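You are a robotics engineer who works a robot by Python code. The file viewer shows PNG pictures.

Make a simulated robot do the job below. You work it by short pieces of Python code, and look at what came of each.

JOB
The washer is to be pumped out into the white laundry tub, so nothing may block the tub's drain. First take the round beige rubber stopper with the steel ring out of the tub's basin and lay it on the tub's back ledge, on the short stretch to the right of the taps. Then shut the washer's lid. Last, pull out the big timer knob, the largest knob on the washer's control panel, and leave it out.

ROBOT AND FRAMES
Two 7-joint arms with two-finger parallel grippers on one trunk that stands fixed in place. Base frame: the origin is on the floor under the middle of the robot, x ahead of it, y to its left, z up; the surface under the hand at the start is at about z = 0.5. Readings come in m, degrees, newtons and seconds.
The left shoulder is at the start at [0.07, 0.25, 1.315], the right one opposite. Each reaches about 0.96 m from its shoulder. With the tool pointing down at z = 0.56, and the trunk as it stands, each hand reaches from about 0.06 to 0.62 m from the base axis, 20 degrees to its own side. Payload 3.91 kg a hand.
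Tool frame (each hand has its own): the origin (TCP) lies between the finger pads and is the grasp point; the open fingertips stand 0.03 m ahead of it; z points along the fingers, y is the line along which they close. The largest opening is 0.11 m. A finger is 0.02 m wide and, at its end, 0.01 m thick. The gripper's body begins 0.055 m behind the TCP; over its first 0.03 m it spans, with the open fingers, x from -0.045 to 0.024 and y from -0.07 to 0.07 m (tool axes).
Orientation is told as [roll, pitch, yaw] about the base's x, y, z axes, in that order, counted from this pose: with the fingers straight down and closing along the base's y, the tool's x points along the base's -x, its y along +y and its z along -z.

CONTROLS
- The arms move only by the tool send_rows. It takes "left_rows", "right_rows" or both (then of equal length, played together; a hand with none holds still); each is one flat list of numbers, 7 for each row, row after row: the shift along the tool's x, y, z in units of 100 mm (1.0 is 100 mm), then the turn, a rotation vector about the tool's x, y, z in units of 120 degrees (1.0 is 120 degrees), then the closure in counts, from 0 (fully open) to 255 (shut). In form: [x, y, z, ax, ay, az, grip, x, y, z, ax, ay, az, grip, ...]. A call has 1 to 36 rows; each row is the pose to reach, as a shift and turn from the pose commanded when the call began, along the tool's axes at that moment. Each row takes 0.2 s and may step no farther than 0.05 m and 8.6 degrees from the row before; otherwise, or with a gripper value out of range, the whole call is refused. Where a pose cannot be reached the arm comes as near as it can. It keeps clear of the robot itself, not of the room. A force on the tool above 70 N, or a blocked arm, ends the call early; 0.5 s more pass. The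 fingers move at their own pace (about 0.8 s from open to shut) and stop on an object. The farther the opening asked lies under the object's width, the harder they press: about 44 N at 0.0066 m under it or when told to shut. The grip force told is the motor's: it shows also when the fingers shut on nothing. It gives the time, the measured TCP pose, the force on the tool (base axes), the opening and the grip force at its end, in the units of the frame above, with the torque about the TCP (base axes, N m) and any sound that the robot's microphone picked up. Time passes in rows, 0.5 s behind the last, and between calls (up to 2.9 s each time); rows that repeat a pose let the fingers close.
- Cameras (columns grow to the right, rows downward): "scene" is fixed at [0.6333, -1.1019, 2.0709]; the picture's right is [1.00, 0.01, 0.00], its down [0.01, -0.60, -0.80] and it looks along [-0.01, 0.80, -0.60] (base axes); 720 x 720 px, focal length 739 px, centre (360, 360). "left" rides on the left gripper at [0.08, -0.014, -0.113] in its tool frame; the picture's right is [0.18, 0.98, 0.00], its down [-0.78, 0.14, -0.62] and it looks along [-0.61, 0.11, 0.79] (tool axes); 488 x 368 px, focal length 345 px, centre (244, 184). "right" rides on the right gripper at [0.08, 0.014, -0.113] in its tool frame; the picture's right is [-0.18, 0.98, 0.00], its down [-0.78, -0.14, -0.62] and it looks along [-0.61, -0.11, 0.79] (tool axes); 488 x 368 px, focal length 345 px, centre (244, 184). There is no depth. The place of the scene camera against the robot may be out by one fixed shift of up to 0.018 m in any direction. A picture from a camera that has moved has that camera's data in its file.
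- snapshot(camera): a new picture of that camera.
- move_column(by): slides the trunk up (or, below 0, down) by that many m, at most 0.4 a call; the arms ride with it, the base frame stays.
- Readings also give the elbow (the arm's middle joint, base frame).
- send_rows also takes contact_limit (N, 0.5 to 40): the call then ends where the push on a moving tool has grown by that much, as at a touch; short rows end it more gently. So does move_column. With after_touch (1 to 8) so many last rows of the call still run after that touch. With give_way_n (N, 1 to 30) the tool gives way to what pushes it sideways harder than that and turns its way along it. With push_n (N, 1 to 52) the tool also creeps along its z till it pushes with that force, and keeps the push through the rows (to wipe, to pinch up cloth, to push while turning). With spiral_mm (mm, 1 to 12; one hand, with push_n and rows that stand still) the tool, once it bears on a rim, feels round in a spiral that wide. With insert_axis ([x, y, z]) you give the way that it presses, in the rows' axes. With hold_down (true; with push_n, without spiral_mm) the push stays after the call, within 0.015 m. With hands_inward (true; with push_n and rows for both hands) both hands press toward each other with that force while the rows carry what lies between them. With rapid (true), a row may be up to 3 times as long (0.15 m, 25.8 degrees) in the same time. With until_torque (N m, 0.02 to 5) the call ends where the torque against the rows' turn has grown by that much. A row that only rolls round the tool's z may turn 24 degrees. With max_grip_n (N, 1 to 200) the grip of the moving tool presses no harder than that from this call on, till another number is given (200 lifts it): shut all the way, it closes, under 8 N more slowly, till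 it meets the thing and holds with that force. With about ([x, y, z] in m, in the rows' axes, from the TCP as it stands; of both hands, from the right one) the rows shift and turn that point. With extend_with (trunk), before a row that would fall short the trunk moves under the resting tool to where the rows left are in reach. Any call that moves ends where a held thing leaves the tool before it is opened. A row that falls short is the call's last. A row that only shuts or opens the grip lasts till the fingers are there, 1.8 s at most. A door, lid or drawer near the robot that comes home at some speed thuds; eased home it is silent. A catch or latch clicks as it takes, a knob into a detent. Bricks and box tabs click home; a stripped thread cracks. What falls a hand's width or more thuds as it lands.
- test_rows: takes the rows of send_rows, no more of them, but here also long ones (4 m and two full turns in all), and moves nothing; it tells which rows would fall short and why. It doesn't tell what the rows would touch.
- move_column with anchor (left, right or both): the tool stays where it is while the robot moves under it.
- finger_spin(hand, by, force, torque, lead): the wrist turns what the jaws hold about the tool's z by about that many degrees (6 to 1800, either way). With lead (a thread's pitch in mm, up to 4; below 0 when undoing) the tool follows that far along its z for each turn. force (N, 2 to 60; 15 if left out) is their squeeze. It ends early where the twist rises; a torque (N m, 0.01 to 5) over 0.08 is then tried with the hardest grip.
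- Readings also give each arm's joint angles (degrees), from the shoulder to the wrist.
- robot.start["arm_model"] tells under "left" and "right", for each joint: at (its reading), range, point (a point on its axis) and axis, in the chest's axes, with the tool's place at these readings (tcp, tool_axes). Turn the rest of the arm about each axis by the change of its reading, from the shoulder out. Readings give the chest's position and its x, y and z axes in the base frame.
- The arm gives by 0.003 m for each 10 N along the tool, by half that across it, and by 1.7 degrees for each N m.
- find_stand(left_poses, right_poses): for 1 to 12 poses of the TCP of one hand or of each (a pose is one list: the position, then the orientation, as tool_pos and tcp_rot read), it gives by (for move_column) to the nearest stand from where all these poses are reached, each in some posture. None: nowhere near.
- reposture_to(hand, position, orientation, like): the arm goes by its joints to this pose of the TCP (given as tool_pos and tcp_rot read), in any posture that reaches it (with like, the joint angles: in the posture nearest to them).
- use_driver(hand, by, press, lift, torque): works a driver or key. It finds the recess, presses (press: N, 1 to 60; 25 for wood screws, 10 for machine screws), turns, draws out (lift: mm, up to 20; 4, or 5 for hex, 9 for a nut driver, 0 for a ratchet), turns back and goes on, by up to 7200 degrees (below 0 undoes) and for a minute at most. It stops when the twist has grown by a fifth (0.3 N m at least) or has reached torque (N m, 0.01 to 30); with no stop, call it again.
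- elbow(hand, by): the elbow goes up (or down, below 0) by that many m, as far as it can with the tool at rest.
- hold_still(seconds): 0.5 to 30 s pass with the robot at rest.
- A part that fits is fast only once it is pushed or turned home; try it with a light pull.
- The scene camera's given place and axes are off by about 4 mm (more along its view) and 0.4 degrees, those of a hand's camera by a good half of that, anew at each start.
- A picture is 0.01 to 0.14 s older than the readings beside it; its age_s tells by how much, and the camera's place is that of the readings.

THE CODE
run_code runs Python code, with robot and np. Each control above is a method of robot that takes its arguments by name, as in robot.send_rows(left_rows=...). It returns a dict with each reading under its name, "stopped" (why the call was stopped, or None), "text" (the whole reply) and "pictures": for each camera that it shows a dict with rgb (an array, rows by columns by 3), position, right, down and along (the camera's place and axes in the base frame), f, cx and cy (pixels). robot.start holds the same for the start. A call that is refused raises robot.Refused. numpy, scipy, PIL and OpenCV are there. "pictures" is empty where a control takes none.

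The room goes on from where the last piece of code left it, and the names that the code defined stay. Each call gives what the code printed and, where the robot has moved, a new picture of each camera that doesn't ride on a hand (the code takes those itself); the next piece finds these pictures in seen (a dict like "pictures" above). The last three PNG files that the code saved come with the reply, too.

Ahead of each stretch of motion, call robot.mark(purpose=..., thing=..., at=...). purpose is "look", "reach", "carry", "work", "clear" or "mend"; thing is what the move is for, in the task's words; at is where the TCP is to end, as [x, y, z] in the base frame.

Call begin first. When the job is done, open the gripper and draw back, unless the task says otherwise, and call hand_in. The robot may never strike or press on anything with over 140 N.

Request:
begin()

```text
The code runs in /workdir/runs/start0.
clock: 0.0
left_tool_pos: [0.3507, 0.3552, 1.4963]
left_tcp_rot: [0.1, 0.1, -0.1]
left_contact_force: [-0.6, 0.0, 0.3]
left_moment: [0.01, 0.0, 0.01]
left_grip_width: 0.1099
left_grip_force: 0.0
left_joint angles: [9.6, 125.6, 31.4, 111.2, -39.2, 107.5, -142.9]
left_elbow: [0.0463, 0.5689, 1.5559]
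right_tool_pos: [0.5451, 0.0106, 1.5325]
right_tcp_rot: [0.0, 0.0, 0.1]
right_contact_force: [-0.2, -0.4, -0.4]
right_moment: [0.01, 0.0, 0.01]
right_grip_width: 0.1101
right_grip_force: 0.1
right_joint angles: [127.7, 6.5, -82.0, 64.6, -59.5, 115.1, -112.4]
right_elbow: [0.383, -0.2772, 1.5642]
trunk travel left (down, up): [-0.75, 0.19]
chest position: [0.0168, -0.011, 1.3161]
chest axes: [[0.9999, -0.0001, -0.0124], [0.0002, 1.0, 0.0081], [0.0124, -0.0081, 0.9999]]
at 0 s; pictures: scene
```

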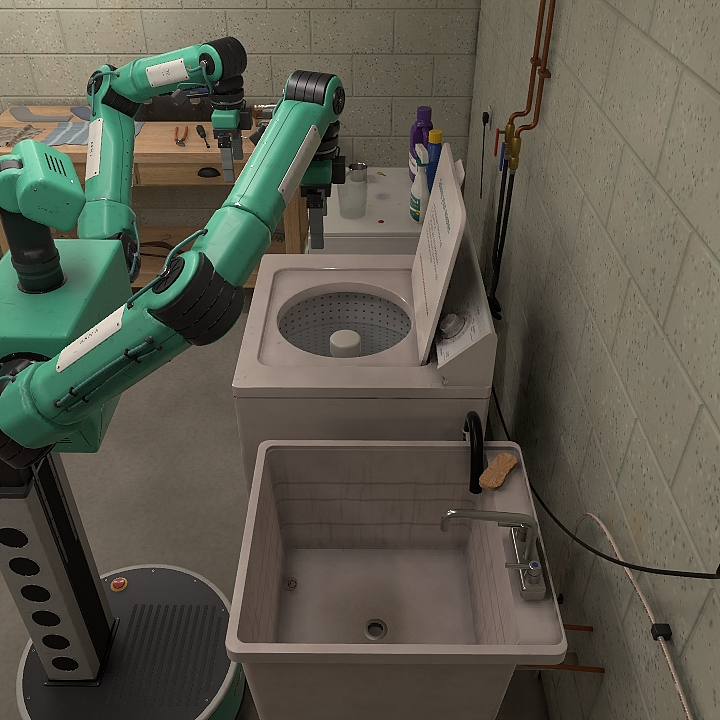

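```python
from PIL import Image
import json
print({k:(v if k not in('pictures','arm_model') else '...') for k,v in robot.start.items()})
print(robot.start['arm_model'])
sc=robot.start['pictures']['scene']
print({k:v for k,v in sc.items() if k!='rgb'})
def crop(p,box,s,name):
    im=Image.fromarray(p['rgb']).crop(box); im=im.resize((int(im.width*s),int(im.height*s)),Image.BICUBIC); im.save(name)
crop(sc,(210,400,590,700),3,'a.png')
L=robot.snapshot(camera='left'); R=robot.snapshot(camera='right')
print(L['text']);print(R['text'])
pl0=L['pictures']['left'];pr0=R['pictures']['right']
crop(pl0,(0,0,488,368),2,'l.png');crop(pr0,(0,0,488,368),2,'r.png')
```

```text
{'stopped': None, 'text': 'clock: 0.0\nleft_tool_pos: [0.3507, 0.3552, 1.4963]\nleft_tcp_rot: [0.1, 0.1, -0.1]\nleft_contact_force: [-0.6, 0.0, 0.3]\nleft_moment: [0.01, 0.0, 0.01]\nleft_grip_width: 0.1099\nleft_grip_force: 0.0\nleft_joint angles: [9.6, 125.6, 31.4, 111.2, -39.2, 107.5, -142.9]\nleft_elbow: [0.0463, 0.5689, 1.5559]\nright_tool_pos: [0.5451, 0.0106, 1.5325]\nright_tcp_rot: [0.0, 0.0, 0.1]\nright_contact_force: [-0.2, -0.4, -0.4]\nright_moment: [0.01, 0.0, 0.01]\nright_grip_width: 0.1101\nright_grip_force: 0.1\nright_joint angles: [127.7, 6.5, -82.0, 64.6, -59.5, 115.1, -112.4]\nright_elbow: [0.383, -0.2772, 1.5642]\ntrunk travel left (down, up): [-0.75, 0.19]\nchest position: [0.0168, -0.011, 1.3161]\nchest axes: [[0.9999, -0.0001, -0.0124], [0.0002, 1.0, 0.0081], [0.0124, -0.0081, 0.9999]]', 'clock': 0.0, 'left_tool_pos': [0.3507, 0.3552, 1.4963], 'left_tcp_rot': [0.1, 0.1, -0.1], 'left_contact_force': [-0.6, 0.0, 0.3], 'left_moment': [0.01, 0.0, 0.01], 'left_grip_width': 0.1099, 'left_grip_force': 0.0, 'left_joint angles': [9.6, 125.6, 31.4, 111.2, -39.2, 107.5, -142.9], 'left_elbow': [0.0463, 0.5689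, 1.5559], 'right_tool_pos': [0.5451, 0.0106, 1.5325], 'right_tcp_rot': [0.0, 0.0, 0.1], 'right_contact_force': [-0.2, -0.4, -0.4], 'right_moment': [0.01, 0.0, 0.01], 'right_grip_width': 0.1101, 'right_grip_force': 0.1, 'right_joint angles': [127.7, 6.5, -82.0, 64.6, -59.5, 115.1, -112.4], 'right_elbow': [0.383, -0.2772, 1.5642], 'trunk travel left (down, up)': [-0.75, 0.19], 'chest position': [0.0168, -0.011, 1.3161], 'chest axes': [[0.9999, -0.0001, -0.0124], [0.0002, 1.0, 0.0081], [0.0124, -0.0081, 0.9999]], 'pictures': '...', 'arm_model': '...'}
{'left': {'at': [9.55, 125.58, 31.36, 111.22, -39.22, 107.49, -142.86], 'range': [[-66.0, 170.0], [-23.0, 147.0], [-147.0, 147.0], [2.0, 144.0], [-164.0, 164.0], [-115.0, 115.0], [-172.0, 172.0]], 'point': [[0.0537, 0.1851, -0.0018], [0.0537, 0.2607, -0.0024], [0.0412, 0.3588, 0.0655], [0.0275, 0.5819, 0.2354], [0.12, 0.527, 0.2888], [0.3088, 0.3825, 0.3712], [0.3102, 0.3818, 0.3162]], 'axis': [[-0.0001, -1.0, 0.0081], [0.984, 0.0013, 0.1782], [0.1036, -0.8179, -0.5659], [0.6359, 0.492, -0.5947], [-0.7505, 0.5741, -0.3275], [0.6066, 0.795, 0.0035], [-0.0247, 0.0144, 0.9996]], 'slides': [False, False, False, False, False, False, False], 'tcp': [0.3135, 0.3798, 0.1813], 'tool_axes': [[-0.9997, 0.0035, -0.0248], [0.0039, 0.9999, -0.0143], [0.0247, -0.0144, -0.9996]]}, 'right': {'at': [127.7, 6.47, -82.01, 64.58, -59.49, 115.09, -112.4], 'range': [[-66.0, 170.0], [-23.0, 147.0], [-147.0, 147.0], [2.0, 144.0], [-164.0, 164.0], [-115.0, 115.0], [-172.0, 172.0]], 'point': [[0.0536, -0.1637, 0.001], [0.0536, -0.2393, 0.0016], [0.147, -0.2522, 0.0758], [0.365, -0.2627, 0.2524], [0.4188, -0.1732, 0.3117], [0.5031, 0.0391, 0.4172], [0.5045, 0.0382, 0.3622]], 'axis': [[-0.0001, -1.0, 0.0081], [0.6214, -0.0064, -0.7835], [0.7785, -0.1078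, 0.6183], [-0.6276, -0.1318, 0.7673], [0.3352, 0.8437, 0.4192], [-0.924, 0.3814, -0.0287], [0.0246, -0.0157, -0.9996]], 'slides': [False, False, False, False, False, False, False], 'tcp': [0.5078, 0.0361, 0.2272], 'tool_axes': [[-0.9997, 0.0004, -0.0246], [0.0007, 0.9999, -0.0157], [0.0246, -0.0157, -0.9996]]}}
{'position': array([ 0.6333, -1.1019,  2.0709]), 'right': array([0.9999, 0.0121, 0.    ]), 'down': array([ 0.0072, -0.5968, -0.8024]), 'along': array([-0.0097,  0.8023, -0.5968]), 'f': 738.7, 'cx': 360.0, 'cy': 360.0, 'age_s': 0.112}
taken
taken
at 0 s; pictures: a.png, l.png, r.png
```

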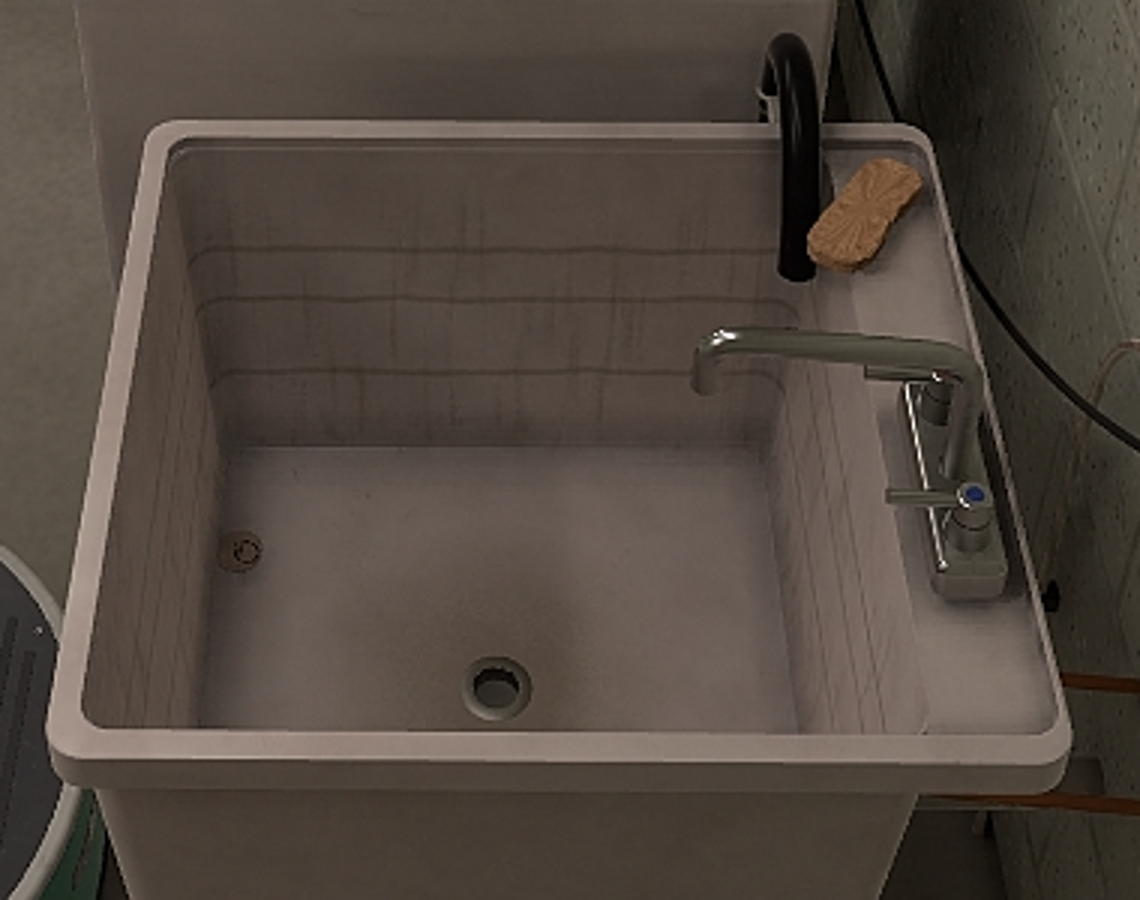

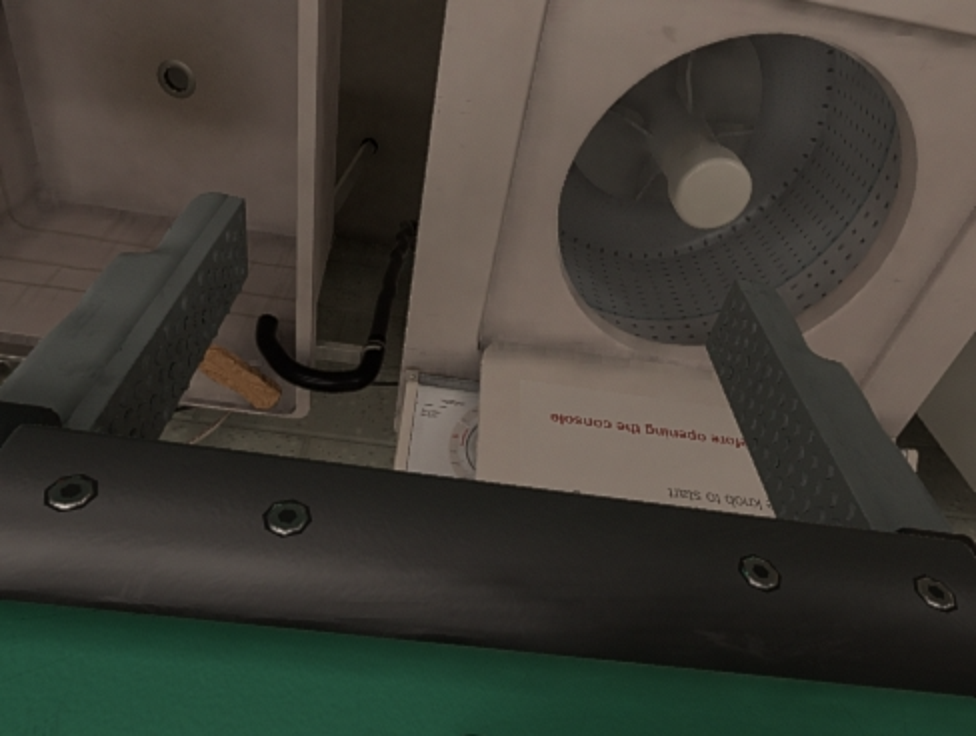

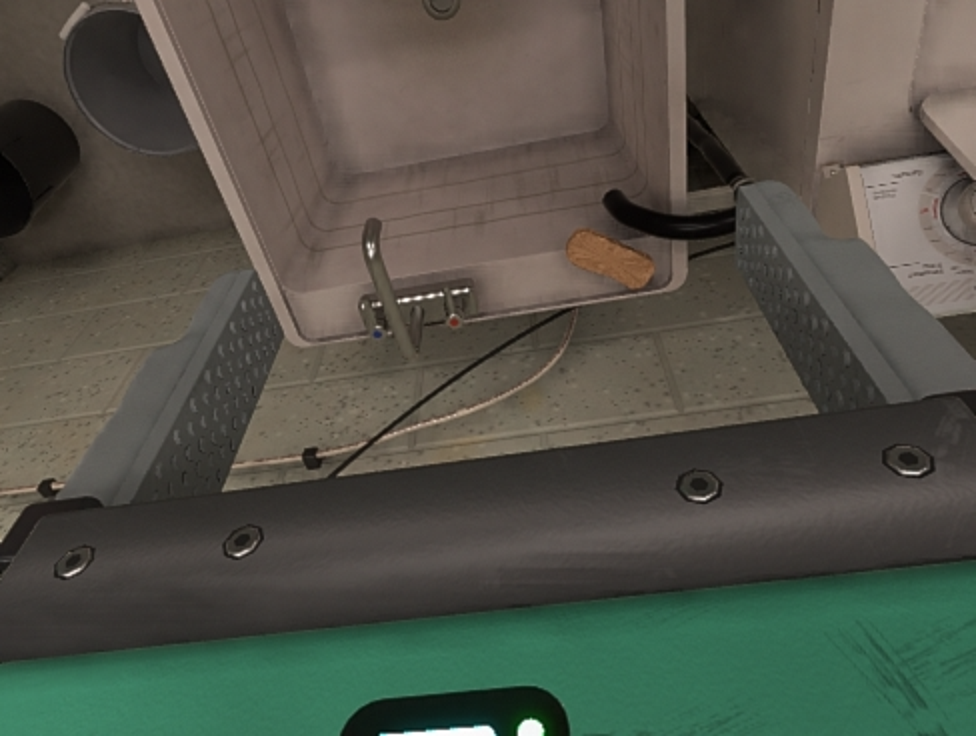

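```python
from scipy.spatial.transform import Rotation as Rot
def ray(p,u,v):
    d=np.array(p['along'])+np.array(p['right'])*(u-p['cx'])/p['f']+np.array(p['down'])*(v-p['cy'])/p['f']
    return np.array(p['position'],float),d/np.linalg.norm(d)
def tri(*obs):
    A=np.zeros((3,3));b=np.zeros(3);rs=[]
    for p,u,v in obs:
        o,d=ray(p,u,v);M=np.eye(3)-np.outer(d,d);A+=M;b+=M@o;rs.append((o,M))
    x=np.linalg.solve(A,b)
    return x.round(4),[round(float(np.linalg.norm(M@(x-o))),4) for o,M in rs]
def onz(p,u,v,z):
    o,d=ray(p,u,v);return (o+d*(z-o[2])/d[2]).round(4)
def onpl(p,u,v,n,p0):
    o,d=ray(p,u,v);n=np.array(n,float);return (o+d*((np.array(p0)-o)@n)/(d@n)).round(4)
def proj(p,X):
    d=np.array(X)-p['position'];z=d@p['along']
    return np.array([p['cx']+p['f']*(d@p['right'])/z,p['cy']+p['f']*(d@p['down'])/z]).round(1)
print({k:v for k,v in pl0.items() if k!='rgb'});print({k:v for k,v in pr0.items() if k!='rgb'})
print('drain',tri((sc,375.5,629.3),(pl0,88.5,39),(pr0,220.5,1)))
print('sponge',tri((sc,498.5,470),(pl0,120,189),(pr0,305,129)))
print('blue',tri((sc,534.5,565),(pr0,189,166)))
print('spout',tri((sc,444.5,530),(pr0,186.5,111)))
print('corner BR',tri((sc,565,648),(pr0,146,172)))
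print('corner BL',tri((sc,518,443),(pr0,342,143),(pl0,153,207)))
crop(sc,(260,555,330,615),12,'a.png')
crop(sc,(390,130,520,410),4,'b.png')
crop(pr0,(388,40,488,180),7,'c.png')
```

```text
{'position': array([0.2706, 0.3408, 1.6089]), 'right': array([-0.1739,  0.9848,  0.0032]), 'down': array([0.7766, 0.1352, 0.6153]), 'along': array([ 0.6055,  0.1095, -0.7883]), 'f': 345.0, 'cx': 244.0, 'cy': 184.0, 'age_s': 0.112}
{'position': array([0.4658, 0.0255, 1.6441]), 'right': array([ 0.1783,  0.984 , -0.    ]), 'down': array([ 0.7762, -0.1406,  0.6146]), 'along': array([ 0.6047, -0.1096, -0.7889]), 'f': 345.0, 'cx': 244.0, 'cy': 184.0, 'age_s': 0.123}
drain (array([ 0.6523, -0.0744,  0.503 ]), [0.0063, 0.0048, 0.0047])
sponge (array([0.9293, 0.106 , 0.8546]), [0.0085, 0.0017, 0.0069])
blue (array([ 0.9493, -0.2038,  0.9147]), [0.0066, 0.0066])
spout (array([ 0.7791, -0.1557,  0.9575]), [0.006, 0.006])
corner BR (array([ 0.9845, -0.3449,  0.8617]), [0.0086, 0.0086])
corner BL (array([0.9887, 0.199 , 0.8514]), [0.0093, 0.0044, 0.0048])
at 0 s; pictures: a.png, b.png, c.png
```

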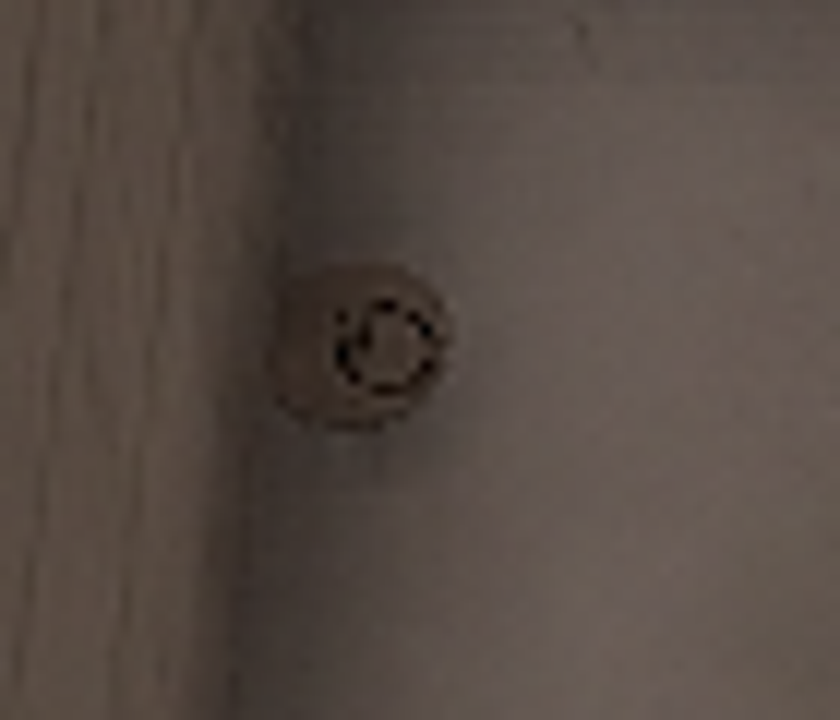

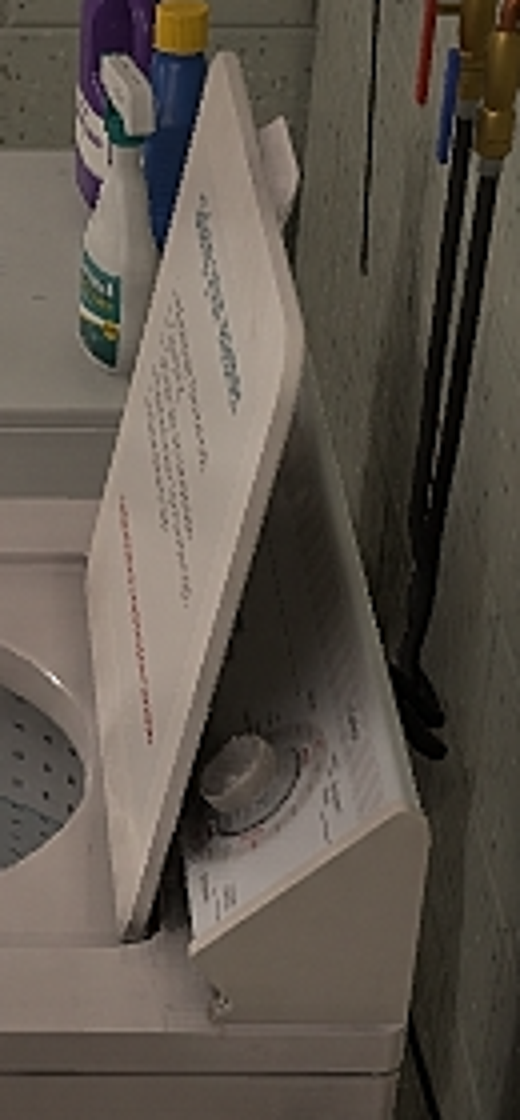

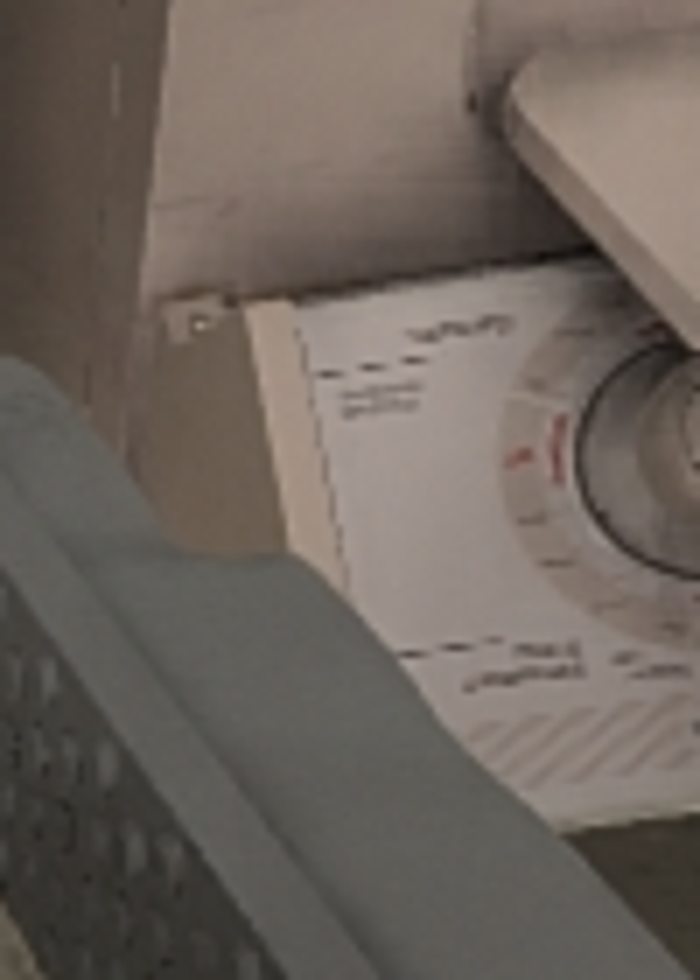

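```python
def crop(p,box,s,name,gain=1.0,grid=10):
    from PIL import ImageDraw
    a=np.clip(p['rgb'].astype(float)*gain,0,255).astype(np.uint8)
    im=Image.fromarray(a).crop(box); im=im.resize((int(im.width*s),int(im.height*s)),Image.BICUBIC)
    if grid:
        d=ImageDraw.Draw(im)
        for u in range(int(np.ceil(box[0]/grid))*grid,box[2],grid):
            x=(u-box[0])*s; d.line([(x,0),(x,8)],fill=(255,255,0)); d.text((x+2,8),str(u),fill=(255,255,0))
        for v in range(int(np.ceil(box[1]/grid))*grid,box[3],grid):
            y=(v-box[1])*s; d.line([(0,y),(8,y)],fill=(255,255,0)); d.text((10,y-4),str(v),fill=(255,255,0))
    im.save(name)
crop(sc,(430,400,580,680),4,'a.png',1.4,20)
crop(pr0,(130,70,360,190),5,'b.png',1.4,20)
crop(pl0,(60,0,260,230),5,'c.png',1.6,20)
```

```text
at 0 s; pictures: a.png, b.png, c.png
```

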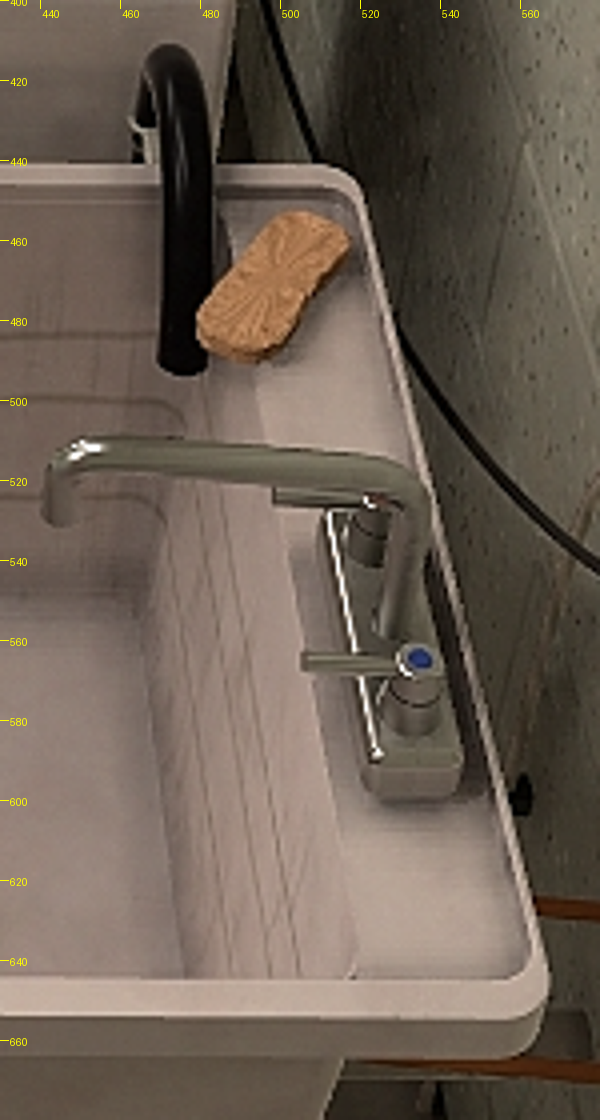

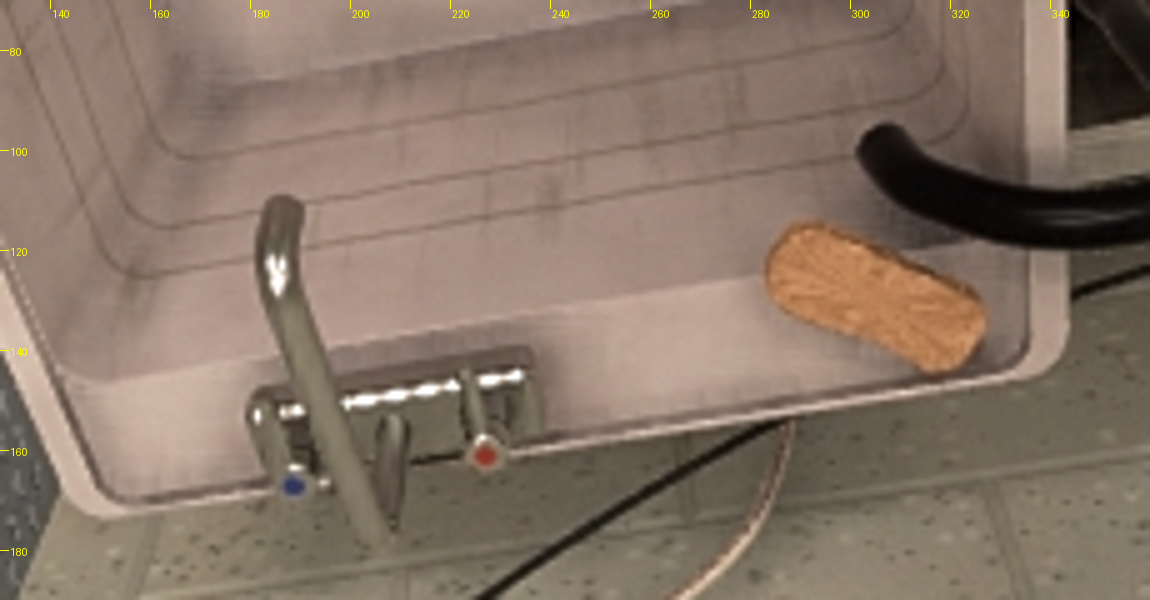

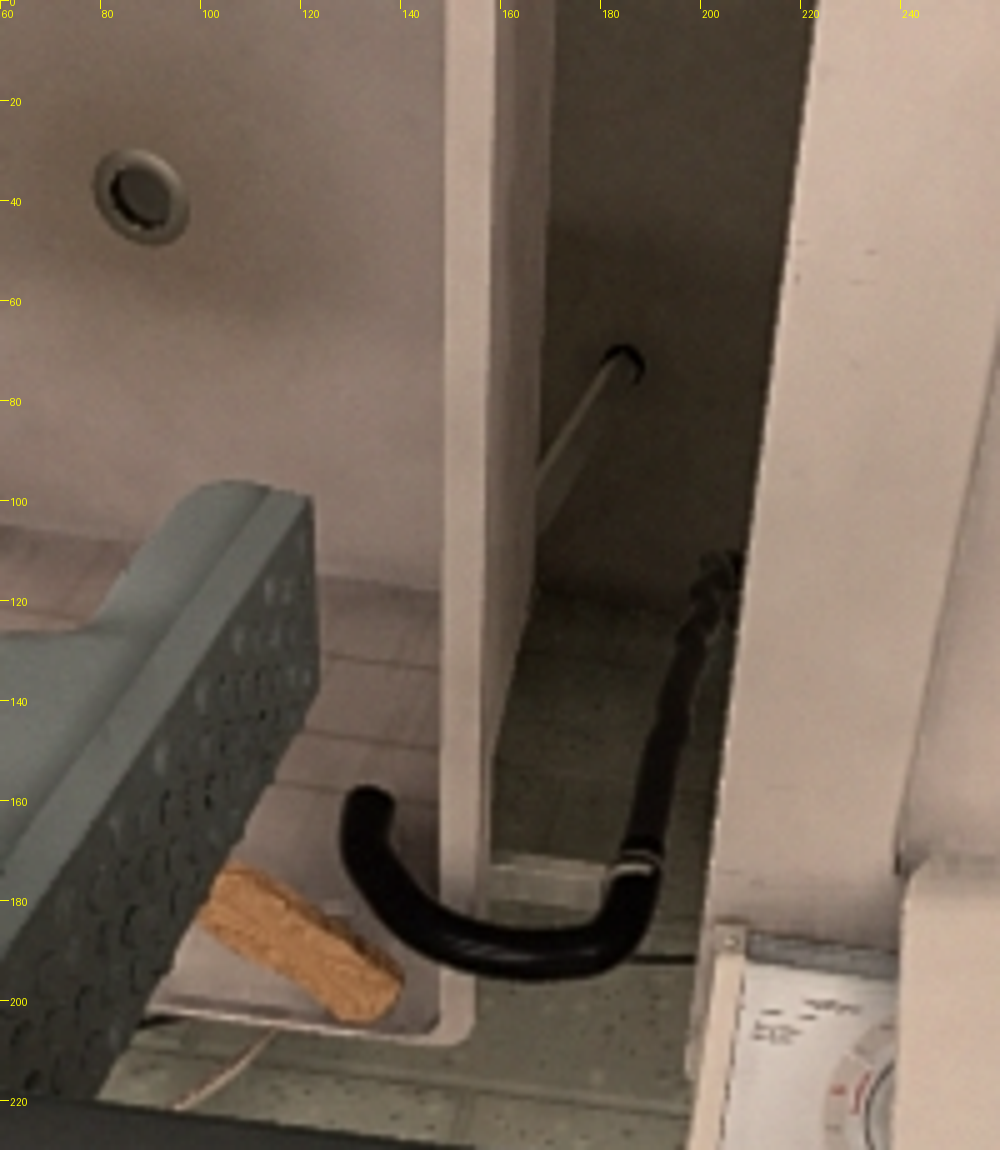

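```python
from scipy.optimize import least_squares
def adj(p,dx,dr):
    q=dict(p);Rm=Rot.from_rotvec(dr).as_matrix()
    q['position']=np.array(p['position'])+dx
    for k in('right','down','along'): q[k]=Rm@np.array(p[k])
    return q
def projf(p,X):
    d=np.array(X)-p['position'];z=d@p['along']
    return np.array([p['cx']+p['f']*(d@p['right'])/z,p['cy']+p['f']*(d@p['down'])/z])
feats={'drain':[('s',375.6,629.4),('l',88.2,39.4),('r',220.5,0.5)],
'blue':[('s',534.8,564.4),('r',188.6,166.8)],
'spout':[('s',444.8,529),('r',186.6,112)],
'screw':[('s',445.3,380.5),('l',206.0,188.2),('r',416.6,86)],
'sponge':[('s',498.2,470),('r',305,130),('l',119.5,188.5)],
'BL':[('s',518,443.5),('r',342,142.5),('l',153.2,207)],
'BR':[('s',565,650),('r',146.5,172)],
'hose':[('s',475.5,490),('r',306.5,99),('l',133.5,161)]}
cams={'s':sc,'l':pl0,'r':pr0}
names=list(feats)
x0=np.r_[np.zeros(18),np.concatenate([tri(*[(cams[c],u,v) for c,u,v in feats[n]])[0] for n in names])]
def res(x):
    cs={c:adj(cams[c],x[6*i:6*i+3],x[6*i+3:6*i+6]) for i,c in enumerate('slr')}
    r=[x[0:3]/0.01,x[3:6]/0.005,x[6:9]/0.002,x[9:12]/0.003,x[12:15]/0.002,x[15:18]/0.003]
    for j,n in enumerate(names):
        for c,u,v in feats[n]: r.append((projf(cs[c],x[18+3*j:21+3*j])-[u,v])/0.8)
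    return np.concatenate(r)
s=least_squares(res,x0);x=s.x
print(x[:18].reshape(3,6).round(4),s.cost)
for j,n in enumerate(names):print(n,x[18+3*j:21+3*j].round(4))
S=adj(sc,x[:3],x[3:6]);PL=adj(pl0,x[6:9],x[9:12]);PR=adj(pr0,x[12:15],x[15:18]);scadj=x[:6].copy()
print('stopper',onz(S,290,584,0.525),onz(S,282.5,584,0.525),onz(S,297.8,584,0.525))
for n,(u,v) in {'rim FL out':(259,442),'rim FR out':(225.5,648),'rim FL in':(266,449),'rim FR in':(237,640),'near in':(400,644),'far in':(400,446)}.items(): print(n,onz(S,u,v,0.858))
for n,(u,v) in {'floor FL':(285,549),'floor F':(277,642),'floor BL':(466,549),'floor B':(476,642)}.items(): print(n,onz(S,u,v,0.51))
crop(sc,(215,430,335,670),5,'a.png',1.8,20)
```

```text
[[-0.0062 -0.0023 -0.0063 -0.0008  0.0017 -0.0007]
 [-0.0004 -0.0002 -0.0003 -0.0012  0.0006  0.0009]
 [ 0.0007  0.0003  0.0005  0.001  -0.001  -0.0004]] 3.715081674209702
drain [ 0.6506 -0.0766  0.499 ]
blue [ 0.9472 -0.2064  0.9132]
spout [ 0.7776 -0.1572  0.9549]
screw [0.8215 0.3421 0.9258]
sponge [0.9274 0.1039 0.8526]
BL [0.9875 0.1984 0.8468]
BR [ 0.984  -0.3475  0.8534]
hose [0.8853 0.1227 0.7672]
stopper [0.4379 0.0308 0.525 ] [0.4193 0.0306 0.525 ] [0.4572 0.031  0.525 ]
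rim FL out [0.3698 0.1863 0.858 ]
rim FR out [ 0.3749 -0.3525  0.858 ]
rim FL in [0.3892 0.1625 0.858 ]
rim FR in [ 0.3933 -0.3363  0.858 ]
near in [ 0.6884 -0.3413  0.858 ]
far in [0.7049 0.1757 0.858 ]
floor FL [0.4134 0.1508 0.51  ]
floor F [ 0.4198 -0.1191  0.51  ]
floor BL [0.8879 0.1556 0.51  ]
floor B [ 0.8832 -0.1143  0.51  ]
at 0 s; pictures: a.png
```

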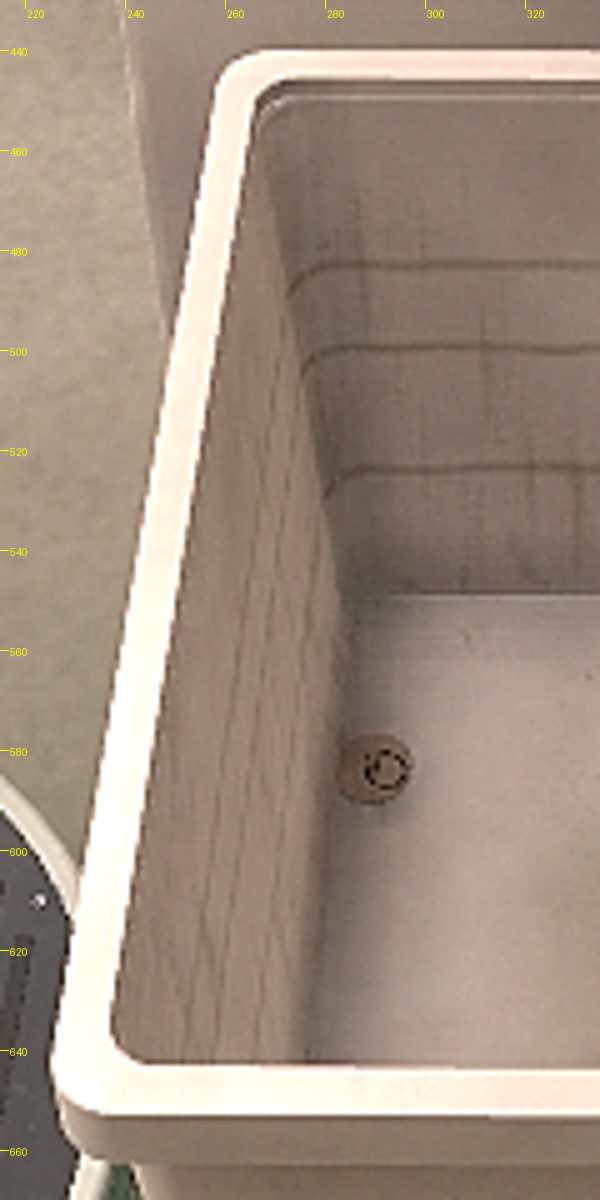

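```python
AM=robot.start['arm_model']
R0=np.array([[-1,0,0],[0,1,0],[0,0,-1.]])
def rpy2R(r): return Rot.from_euler('xyz',r,degrees=True).as_matrix()@R0
def R2rpy(Rm): return Rot.from_matrix(Rm@R0.T).as_euler('xyz',degrees=True)
CH=np.array(robot.start['chest position']);CA=np.array(robot.start['chest axes']).T
def fk(h,q,ch=None,ca=None):
    ch=CH if ch is None else ch; ca=CA if ca is None else ca
    m=AM[h];Rm=np.eye(3);t=np.zeros(3);pts=[]
    for i in range(7):
        p=np.array(m['point'][i]);a=np.array(m['axis'][i]);a=a/np.linalg.norm(a)
        pts.append(Rm@p+t)
        Ri=Rot.from_rotvec(a*np.radians(q[i]-m['at'][i])).as_matrix()
        t=t+Rm@(p-Ri@p);Rm=Rm@Ri
    P=Rm@np.array(m['tcp'])+t;T=Rm@np.array(m['tool_axes']).T
    return ch+ca@P,ca@T,[ch+ca@p for p in pts]
for h in('left','right'):
    P,T,pts=fk(h,robot.start[h+'_joint angles']);print(P.round(4),R2rpy(T).round(1),np.round(pts,3))
```

```text
[0.3324 0.3672 1.4971] [-0.4 -0.8 -0.3] [[0.071 0.174 1.315]
 [0.071 0.25  1.315]
 [0.059 0.347 1.384]
 [0.047 0.569 1.556]
 [0.14  0.514 1.608]
 [0.33  0.368 1.687]
 [0.331 0.368 1.632]]
[0.5274 0.023  1.5373] [-0.4 -0.7 -0. ] [[ 0.07  -0.175  1.315]
 [ 0.07  -0.25   1.315]
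 [ 0.165 -0.264  1.388]
 [ 0.385 -0.276  1.562]
 [ 0.439 -0.187  1.621]
 [ 0.525  0.024  1.727]
 [ 0.526  0.024  1.672]]
at 0 s; pictures: none, as the robot has not moved
```

```python
for h in('left','right'):
    P=np.array(robot.start[h+'_tool_pos']);Pf=fk(h,robot.start[h+'_joint angles'])[0]
    print(h,'CA@fk',(CA@Pf).round(4))
    for nm,Q in(('read',P),('fk',Pf)):
        print(nm,[proj(c,Q+[0,dy,-0.03]) for c in (sc,S) for dy in(-0.065,0.055)])
crop(sc,(200,100,360,270),6,'a.png',1.4,10)
```

```text
left CA@fk [0.351  0.355  1.4958]
read [array([227.4, 186.5]), array([236.2, 163.5]), array([230.4, 182.7]), array([239. , 159.9])]
fk [array([219.2, 183.7]), array([228.4, 161. ]), array([222.2, 179.9]), array([231.2, 157.4])]
right CA@fk [0.5464 0.0105 1.5308]
read [array([312.7, 253.8]), array([317.1, 220.4]), array([316.7, 249.1]), array([320.8, 215.9])]
fk [array([302.1, 247.4]), array([307.3, 214.6]), array([306.1, 242.7]), array([310.9, 210.2])]
at 0 s; pictures: a.png
```

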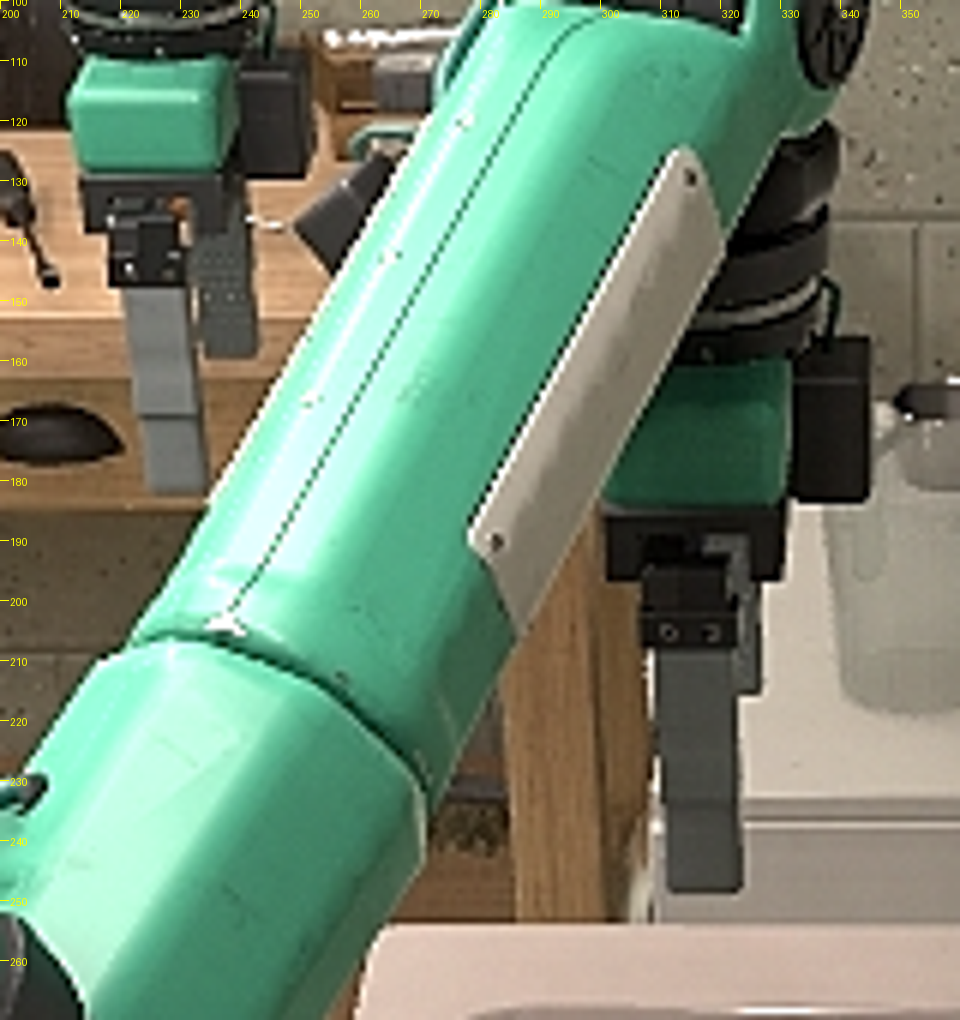

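```python
def FK(h,q,dz=0):
    P,T,pts=fk(h,q,CH+[0,0,dz]);return CA@P,CA@T,[CA@p for p in pts]
def IK(h,P,T,q0,dz=0,w=1e-4,elbow_w=0):
    rg=np.array(AM[h]['range']);q0=np.clip(q0,rg[:,0]+1.01,rg[:,1]-1.01)
    def f(q):
        p,t,pts=FK(h,q,dz)
        return np.r_[(p-P)*10,Rot.from_matrix(t@T.T).as_rotvec()*3,w*(q-q0),elbow_w*(2.2-pts[3][2])]
    s=least_squares(f,q0,bounds=(rg[:,0]+1,rg[:,1]-1))
    p,t,pts=FK(h,s.x,dz)
    return s.x,np.linalg.norm(p-P),np.degrees(Rot.from_matrix(t@T.T).magnitude()),pts
def allIK(h,P,T,dz,n=14,elbow_w=0.05):
    rg=np.array(AM[h]['range']);out=[];rs=np.random.RandomState(0)
    for i in range(n):
        q,e,a,pts=IK(h,P,T,rs.uniform(rg[:,0],rg[:,1])*0.9,dz,1e-6,elbow_w)
        if e<0.003 and a<1 and not any(np.abs(q-o).max()<12 for o in out):
            out.append(q);print('  ',q.round(0),'elbow',pts[3].round(3),'wrist',pts[5].round(3))
    return out
print(rpy2R([0,40,0]).round(2))
for dz in(-0.2,-0.3):
    print(dz,'basin');allIK('right',np.array([0.452,0.03,0.536]),rpy2R([0,40,0]),dz)
    print(dz,'ledge');allIK('right',np.array([0.926,-0.29,0.87]),rpy2R([0,40,180]),dz)
    print(dz,'above');allIK('right',np.array([0.56,-0.03,0.92]),rpy2R([0,40,0]),dz)
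```

```text
[[-0.77  0.   -0.64]
 [ 0.    1.    0.  ]
 [ 0.64  0.   -0.77]]
-0.2 basin
   [  71.  -11. -146.   51.  -31.   66. -143.] elbow [ 0.446 -0.17   0.966] wrist [0.574 0.03  0.682]
   [  71.  -11. -146.   51.  149.  -66.   37.] elbow [ 0.446 -0.17   0.966] wrist [0.574 0.03  0.682]
-0.2 ledge
   [ 101.   15. -146.   45.  -61.   26.   27.] elbow [ 0.47  -0.353  1.164] wrist [ 0.804 -0.29   1.016]
   [101. -10. 146.  45.  64.  27. -36.] elbow [ 0.477 -0.202  1.166] wrist [ 0.804 -0.29   1.016]
   [ 101.  -10.  146.   45. -116.  -27.  144.] elbow [ 0.477 -0.202  1.166] wrist [ 0.804 -0.29   1.016]
   [ 101.   15. -146.   45.  119.  -26. -153.] elbow [ 0.47  -0.353  1.164] wrist [ 0.804 -0.29   1.016]
-0.2 above
   [ 117.   -3. -146.   73.  -12.   86. -146.] elbow [ 0.45  -0.232  1.272] wrist [ 0.682 -0.03   1.066]
   [ 114.    1. -141.   73.  163.  -87.   38.] elbow [ 0.457 -0.251  1.259] wrist [ 0.682 -0.03   1.066]
-0.3 basin
   [  87.   -9. -146.   69.  -25.   63. -139.] elbow [ 0.474 -0.183  0.968] wrist [0.574 0.03  0.682]
   [  87.   -9. -146.   69.  155.  -63.   41.] elbow [ 0.474 -0.183  0.968] wrist [0.574 0.03  0.682]
-0.3 ledge
   [ 110.   16. -146.   47.  -56.   33.   23.] elbow [ 0.455 -0.357  1.122] wrist [ 0.804 -0.29   1.016]
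   [110. -11. 146.  47.  58.  33. -30.] elbow [ 0.462 -0.197  1.125] wrist [ 0.804 -0.29   1.016]
   [ 110.  -11.  146.   47. -122.  -33.  150.] elbow [ 0.462 -0.197  1.125] wrist [ 0.804 -0.29   1.016]
   [ 110.   16. -146.   47.  124.  -33. -157.] elbow [ 0.455 -0.357  1.122] wrist [ 0.804 -0.29   1.016]
-0.3 above
   [ 126.   -3. -146.   73.   -6.   94. -147.] elbow [ 0.418 -0.231  1.23 ] wrist [ 0.682 -0.03   1.066]
   [ 121.    4. -134.   73.  163.  -96.   42.] elbow [ 0.436 -0.272  1.201] wrist [ 0.682 -0.03   1.066]
at 0 s; pictures: none, as the robot has not moved
```

```python
q0=np.array(robot.start['right_joint angles'])
Pt=np.array([0.505,0.03,0.90]);Tt=rpy2R([0,40,0])
q1,e,a,pts=IK('right',Pt,Tt,np.array([92,-5,-138,72,-28,68,-139.]),0,1e-4)
print(q1.round(1),e,a,np.round(pts,3))
for s_ in np.linspace(0,1,9):
    p,t,pts=FK('right',q0+(q1-q0)*s_);print(p.round(3),R2rpy(t).round(0),pts[3].round(3),pts[5].round(3))
```

```text
[  90.4   -6.6 -139.8   65.6  -28.    71.9 -137.9] 2.726640400622385e-07 4.5826902315884545e-05 [[ 0.087 -0.185  1.313]
 [ 0.087 -0.261  1.312]
 [ 0.206 -0.247  1.312]
 [ 0.482 -0.202  1.295]
 [ 0.542 -0.13   1.22 ]
 [ 0.627  0.03   1.046]
 [ 0.592  0.03   1.003]]
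[0.546 0.01  1.531] [ 0.  0. -0.] [ 0.404 -0.289  1.555] [0.546 0.01  1.721]
[0.572 0.031 1.452] [-0.  7.  2.] [ 0.425 -0.277  1.526] [0.594 0.032 1.641]
[0.588 0.046 1.371] [ 0. 13.  3.] [ 0.442 -0.265  1.496] [0.631 0.048 1.556]
[0.594 0.057 1.288] [ 1. 19.  3.] [ 0.457 -0.254  1.464] [0.656 0.058 1.468]
[0.592 0.062 1.205] [ 1. 24.  4.] [ 0.468 -0.243  1.431] [0.67  0.063 1.378]
[0.58  0.061 1.124] [ 1. 29.  3.] [ 0.477 -0.232  1.398] [0.674 0.062 1.289]
[0.561 0.056 1.045] [ 2. 34.  3.] [ 0.482 -0.222  1.364] [0.667 0.056 1.203]
[0.536 0.046 0.97 ] [ 1. 37.  2.] [ 0.484 -0.212  1.329] [0.651 0.045 1.122]
[0.505 0.03  0.9  ] [ 0. 40.  0.] [ 0.482 -0.202  1.295] [0.627 0.03  1.046]
at 0 s; pictures: none, as the robot has not moved
```

```python
robot.mark(purpose='reach',thing='rubber stopper',at=[0.452,0.03,0.537])
r=robot.reposture_to(hand='right',position=Pt.tolist(),orientation=[0,40,0],like=q1.round(1).tolist())
print(r['text'])
pr1=robot.snapshot(camera='right')['pictures']['right']
crop(pr1,(0,0,488,368),2,'r.png',1.3,40)
print(proj(pr1,[0.438,0.031,0.525]))
```

```text
clock: 3.0
left_tool_pos: [0.3514, 0.3537, 1.496]
left_tcp_rot: [0.2, 0.2, -0.2]
left_contact_force: [-0.1, 1.0, 0.2]
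left_moment: [-0.03, -0.02, 0.04]
left_grip_width: 0.1099
left_grip_force: 0.0
left_joint angles: [9.5, 125.7, 31.4, 111.2, -39.1, 107.4, -142.9]
left_elbow: [0.0463, 0.5689, 1.5559]
right_tool_pos: [0.5042, 0.0303, 0.9]
right_tcp_rot: [0.2, 40.1, 0.5]
right_contact_force: [0.1, 0.4, -0.2]
right_moment: [-0.01, -0.02, 0.0]
right_grip_width: 0.1101
right_grip_force: 0.0
right_joint angles: [88.7, -4.7, -135.9, 65.5, -32.6, 73.3, -135.9]
right_elbow: [0.4669, -0.205, 1.2903]
trunk travel left (down, up): [-0.75, 0.19]
chest position: [0.0172, -0.0105, 1.3158]
chest axes: [[0.9999, 0.0001, -0.0127], [0.0, 1.0, 0.0079], [0.0127, -0.0079, 0.9999]]
[266.3 144. ]
at 3 s; pictures: scene, r.png
```

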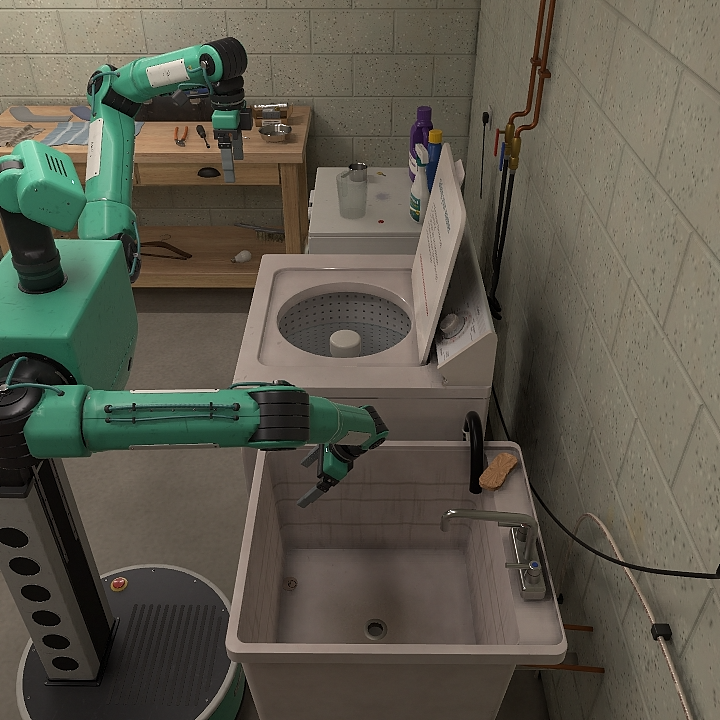

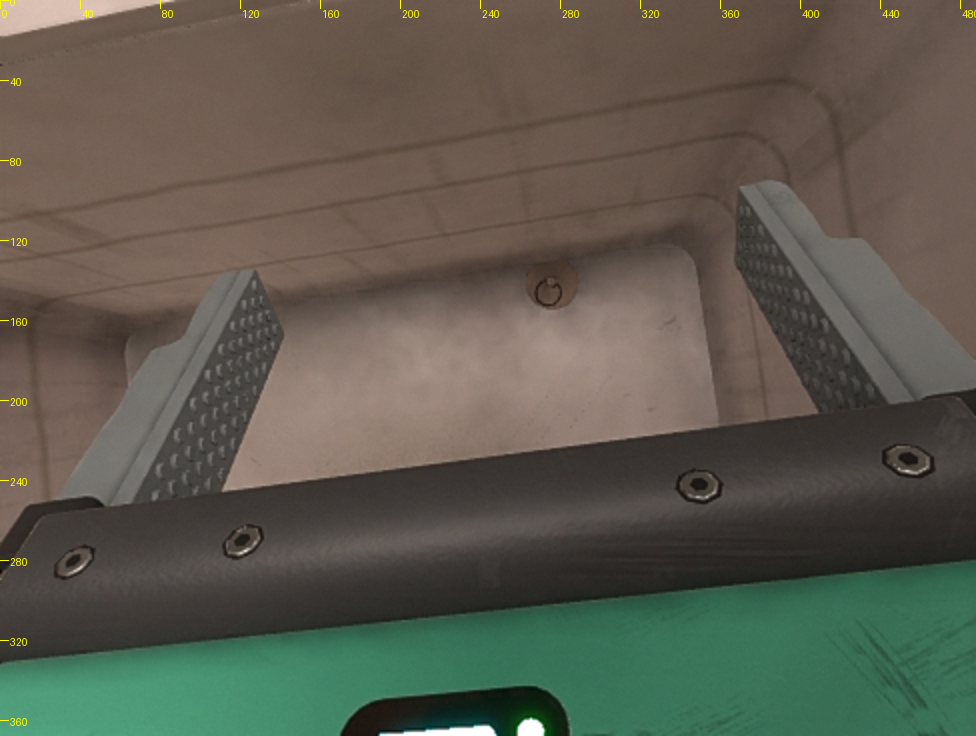

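```python
crop(pr1,(250,115,305,170),14,'r.png',1.8,10)
print(tri((S,290,584),(pr1,276,142)))
print('ring',tri((S,292.3,584),(pr1,274.3,146.2)))
print('floor edge left',[onz(pr1,*uv,0.505) for uv in[(348,135),(359,212)]],[onz(S,u,549,0.505) for u in(300,340)])
print('floor edge left',[onz(pr1,*uv,0.5) for uv in[(348,135),(359,212)]],[onz(S,u,549,0.5) for u in(300,340)])
print('floor edge front',[onz(pr1,*uv,0.505) for uv in[(160,147),(240,134),(320,123)]])
```

```text
(array([0.4348, 0.0457, 0.5049]), [0.0006, 0.0006])
ring (array([0.4413, 0.0422, 0.5096]), [0.0004, 0.0004])
floor edge left [array([0.44  , 0.1541, 0.505 ]), array([0.5569, 0.1534, 0.505 ])] [array([0.4521, 0.1552, 0.505 ]), array([0.5574, 0.1563, 0.505 ])]
floor edge left [array([0.4393, 0.1552, 0.5   ]), array([0.5573, 0.1544, 0.5   ])] [array([0.4516, 0.1593, 0.5   ]), array([0.5571, 0.1603, 0.5   ])]
floor edge front [array([ 0.4142, -0.1383,  0.505 ]), array([ 0.4133, -0.0079,  0.505 ]), array([0.4155, 0.1157, 0.505 ])]
at 3 s; pictures: r.png
```

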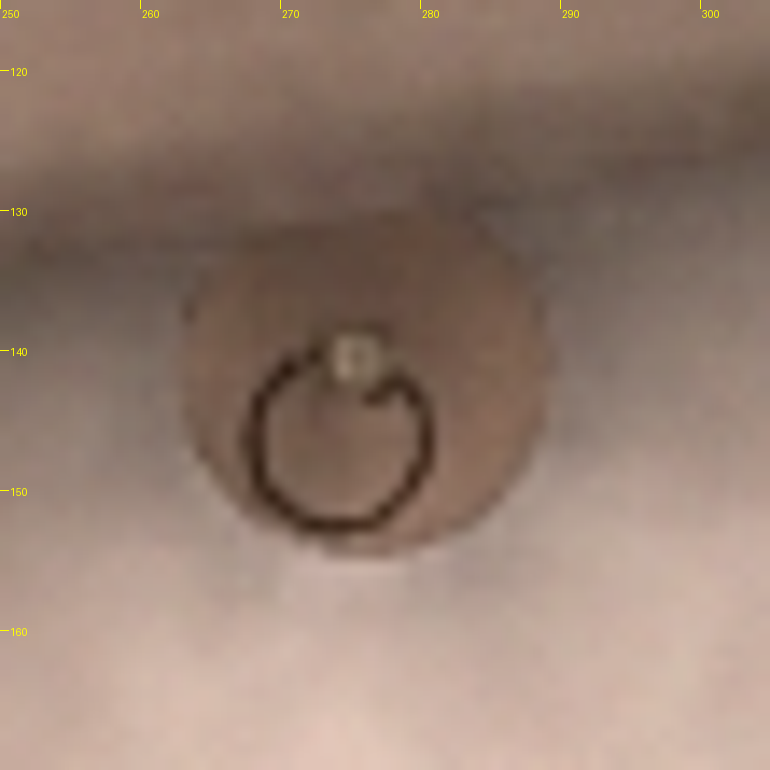

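```python
robot.mark(purpose='reach',thing='rubber stopper',at=[0.450,0.045,0.532])
r=robot.move_column(by=-0.29)
def show(r,h='right'):
    print('t',r.get('clock'),'stopped',r['stopped'])
    for k,v in r.items():
        if k.startswith(h) or k.startswith('chest pos') or k not in('text','pictures','clock','stopped') and not k.startswith(('left','right','chest','trunk')): print(' ',k,v)
show(r)
pr2=robot.snapshot(camera='right')['pictures']['right']
crop(pr2,(0,0,488,368),2,'r.png',1.3,40)
print(proj(pr2,[0.434,0.045,0.51]))
```

```text
t 7.1 stopped None
  right_tool_pos [0.5055, 0.0297, 0.611]
  right_tcp_rot [0.2, 40.1, 0.5]
  right_contact_force [-0.3, -0.3, 0.6]
  right_moment [0.0, 0.0, 0.04]
  right_grip_width 0.1101
  right_grip_force 0.2
  right_joint angles [88.6, -4.6, -136.1, 64.9, -32.4, 73.7, -136.4]
  right_elbow [0.4686, -0.2038, 1.002]
  chest position [0.0133, -0.0086, 1.0257]
[267.1  77.7]
at 7 s; pictures: scene, r.png
```

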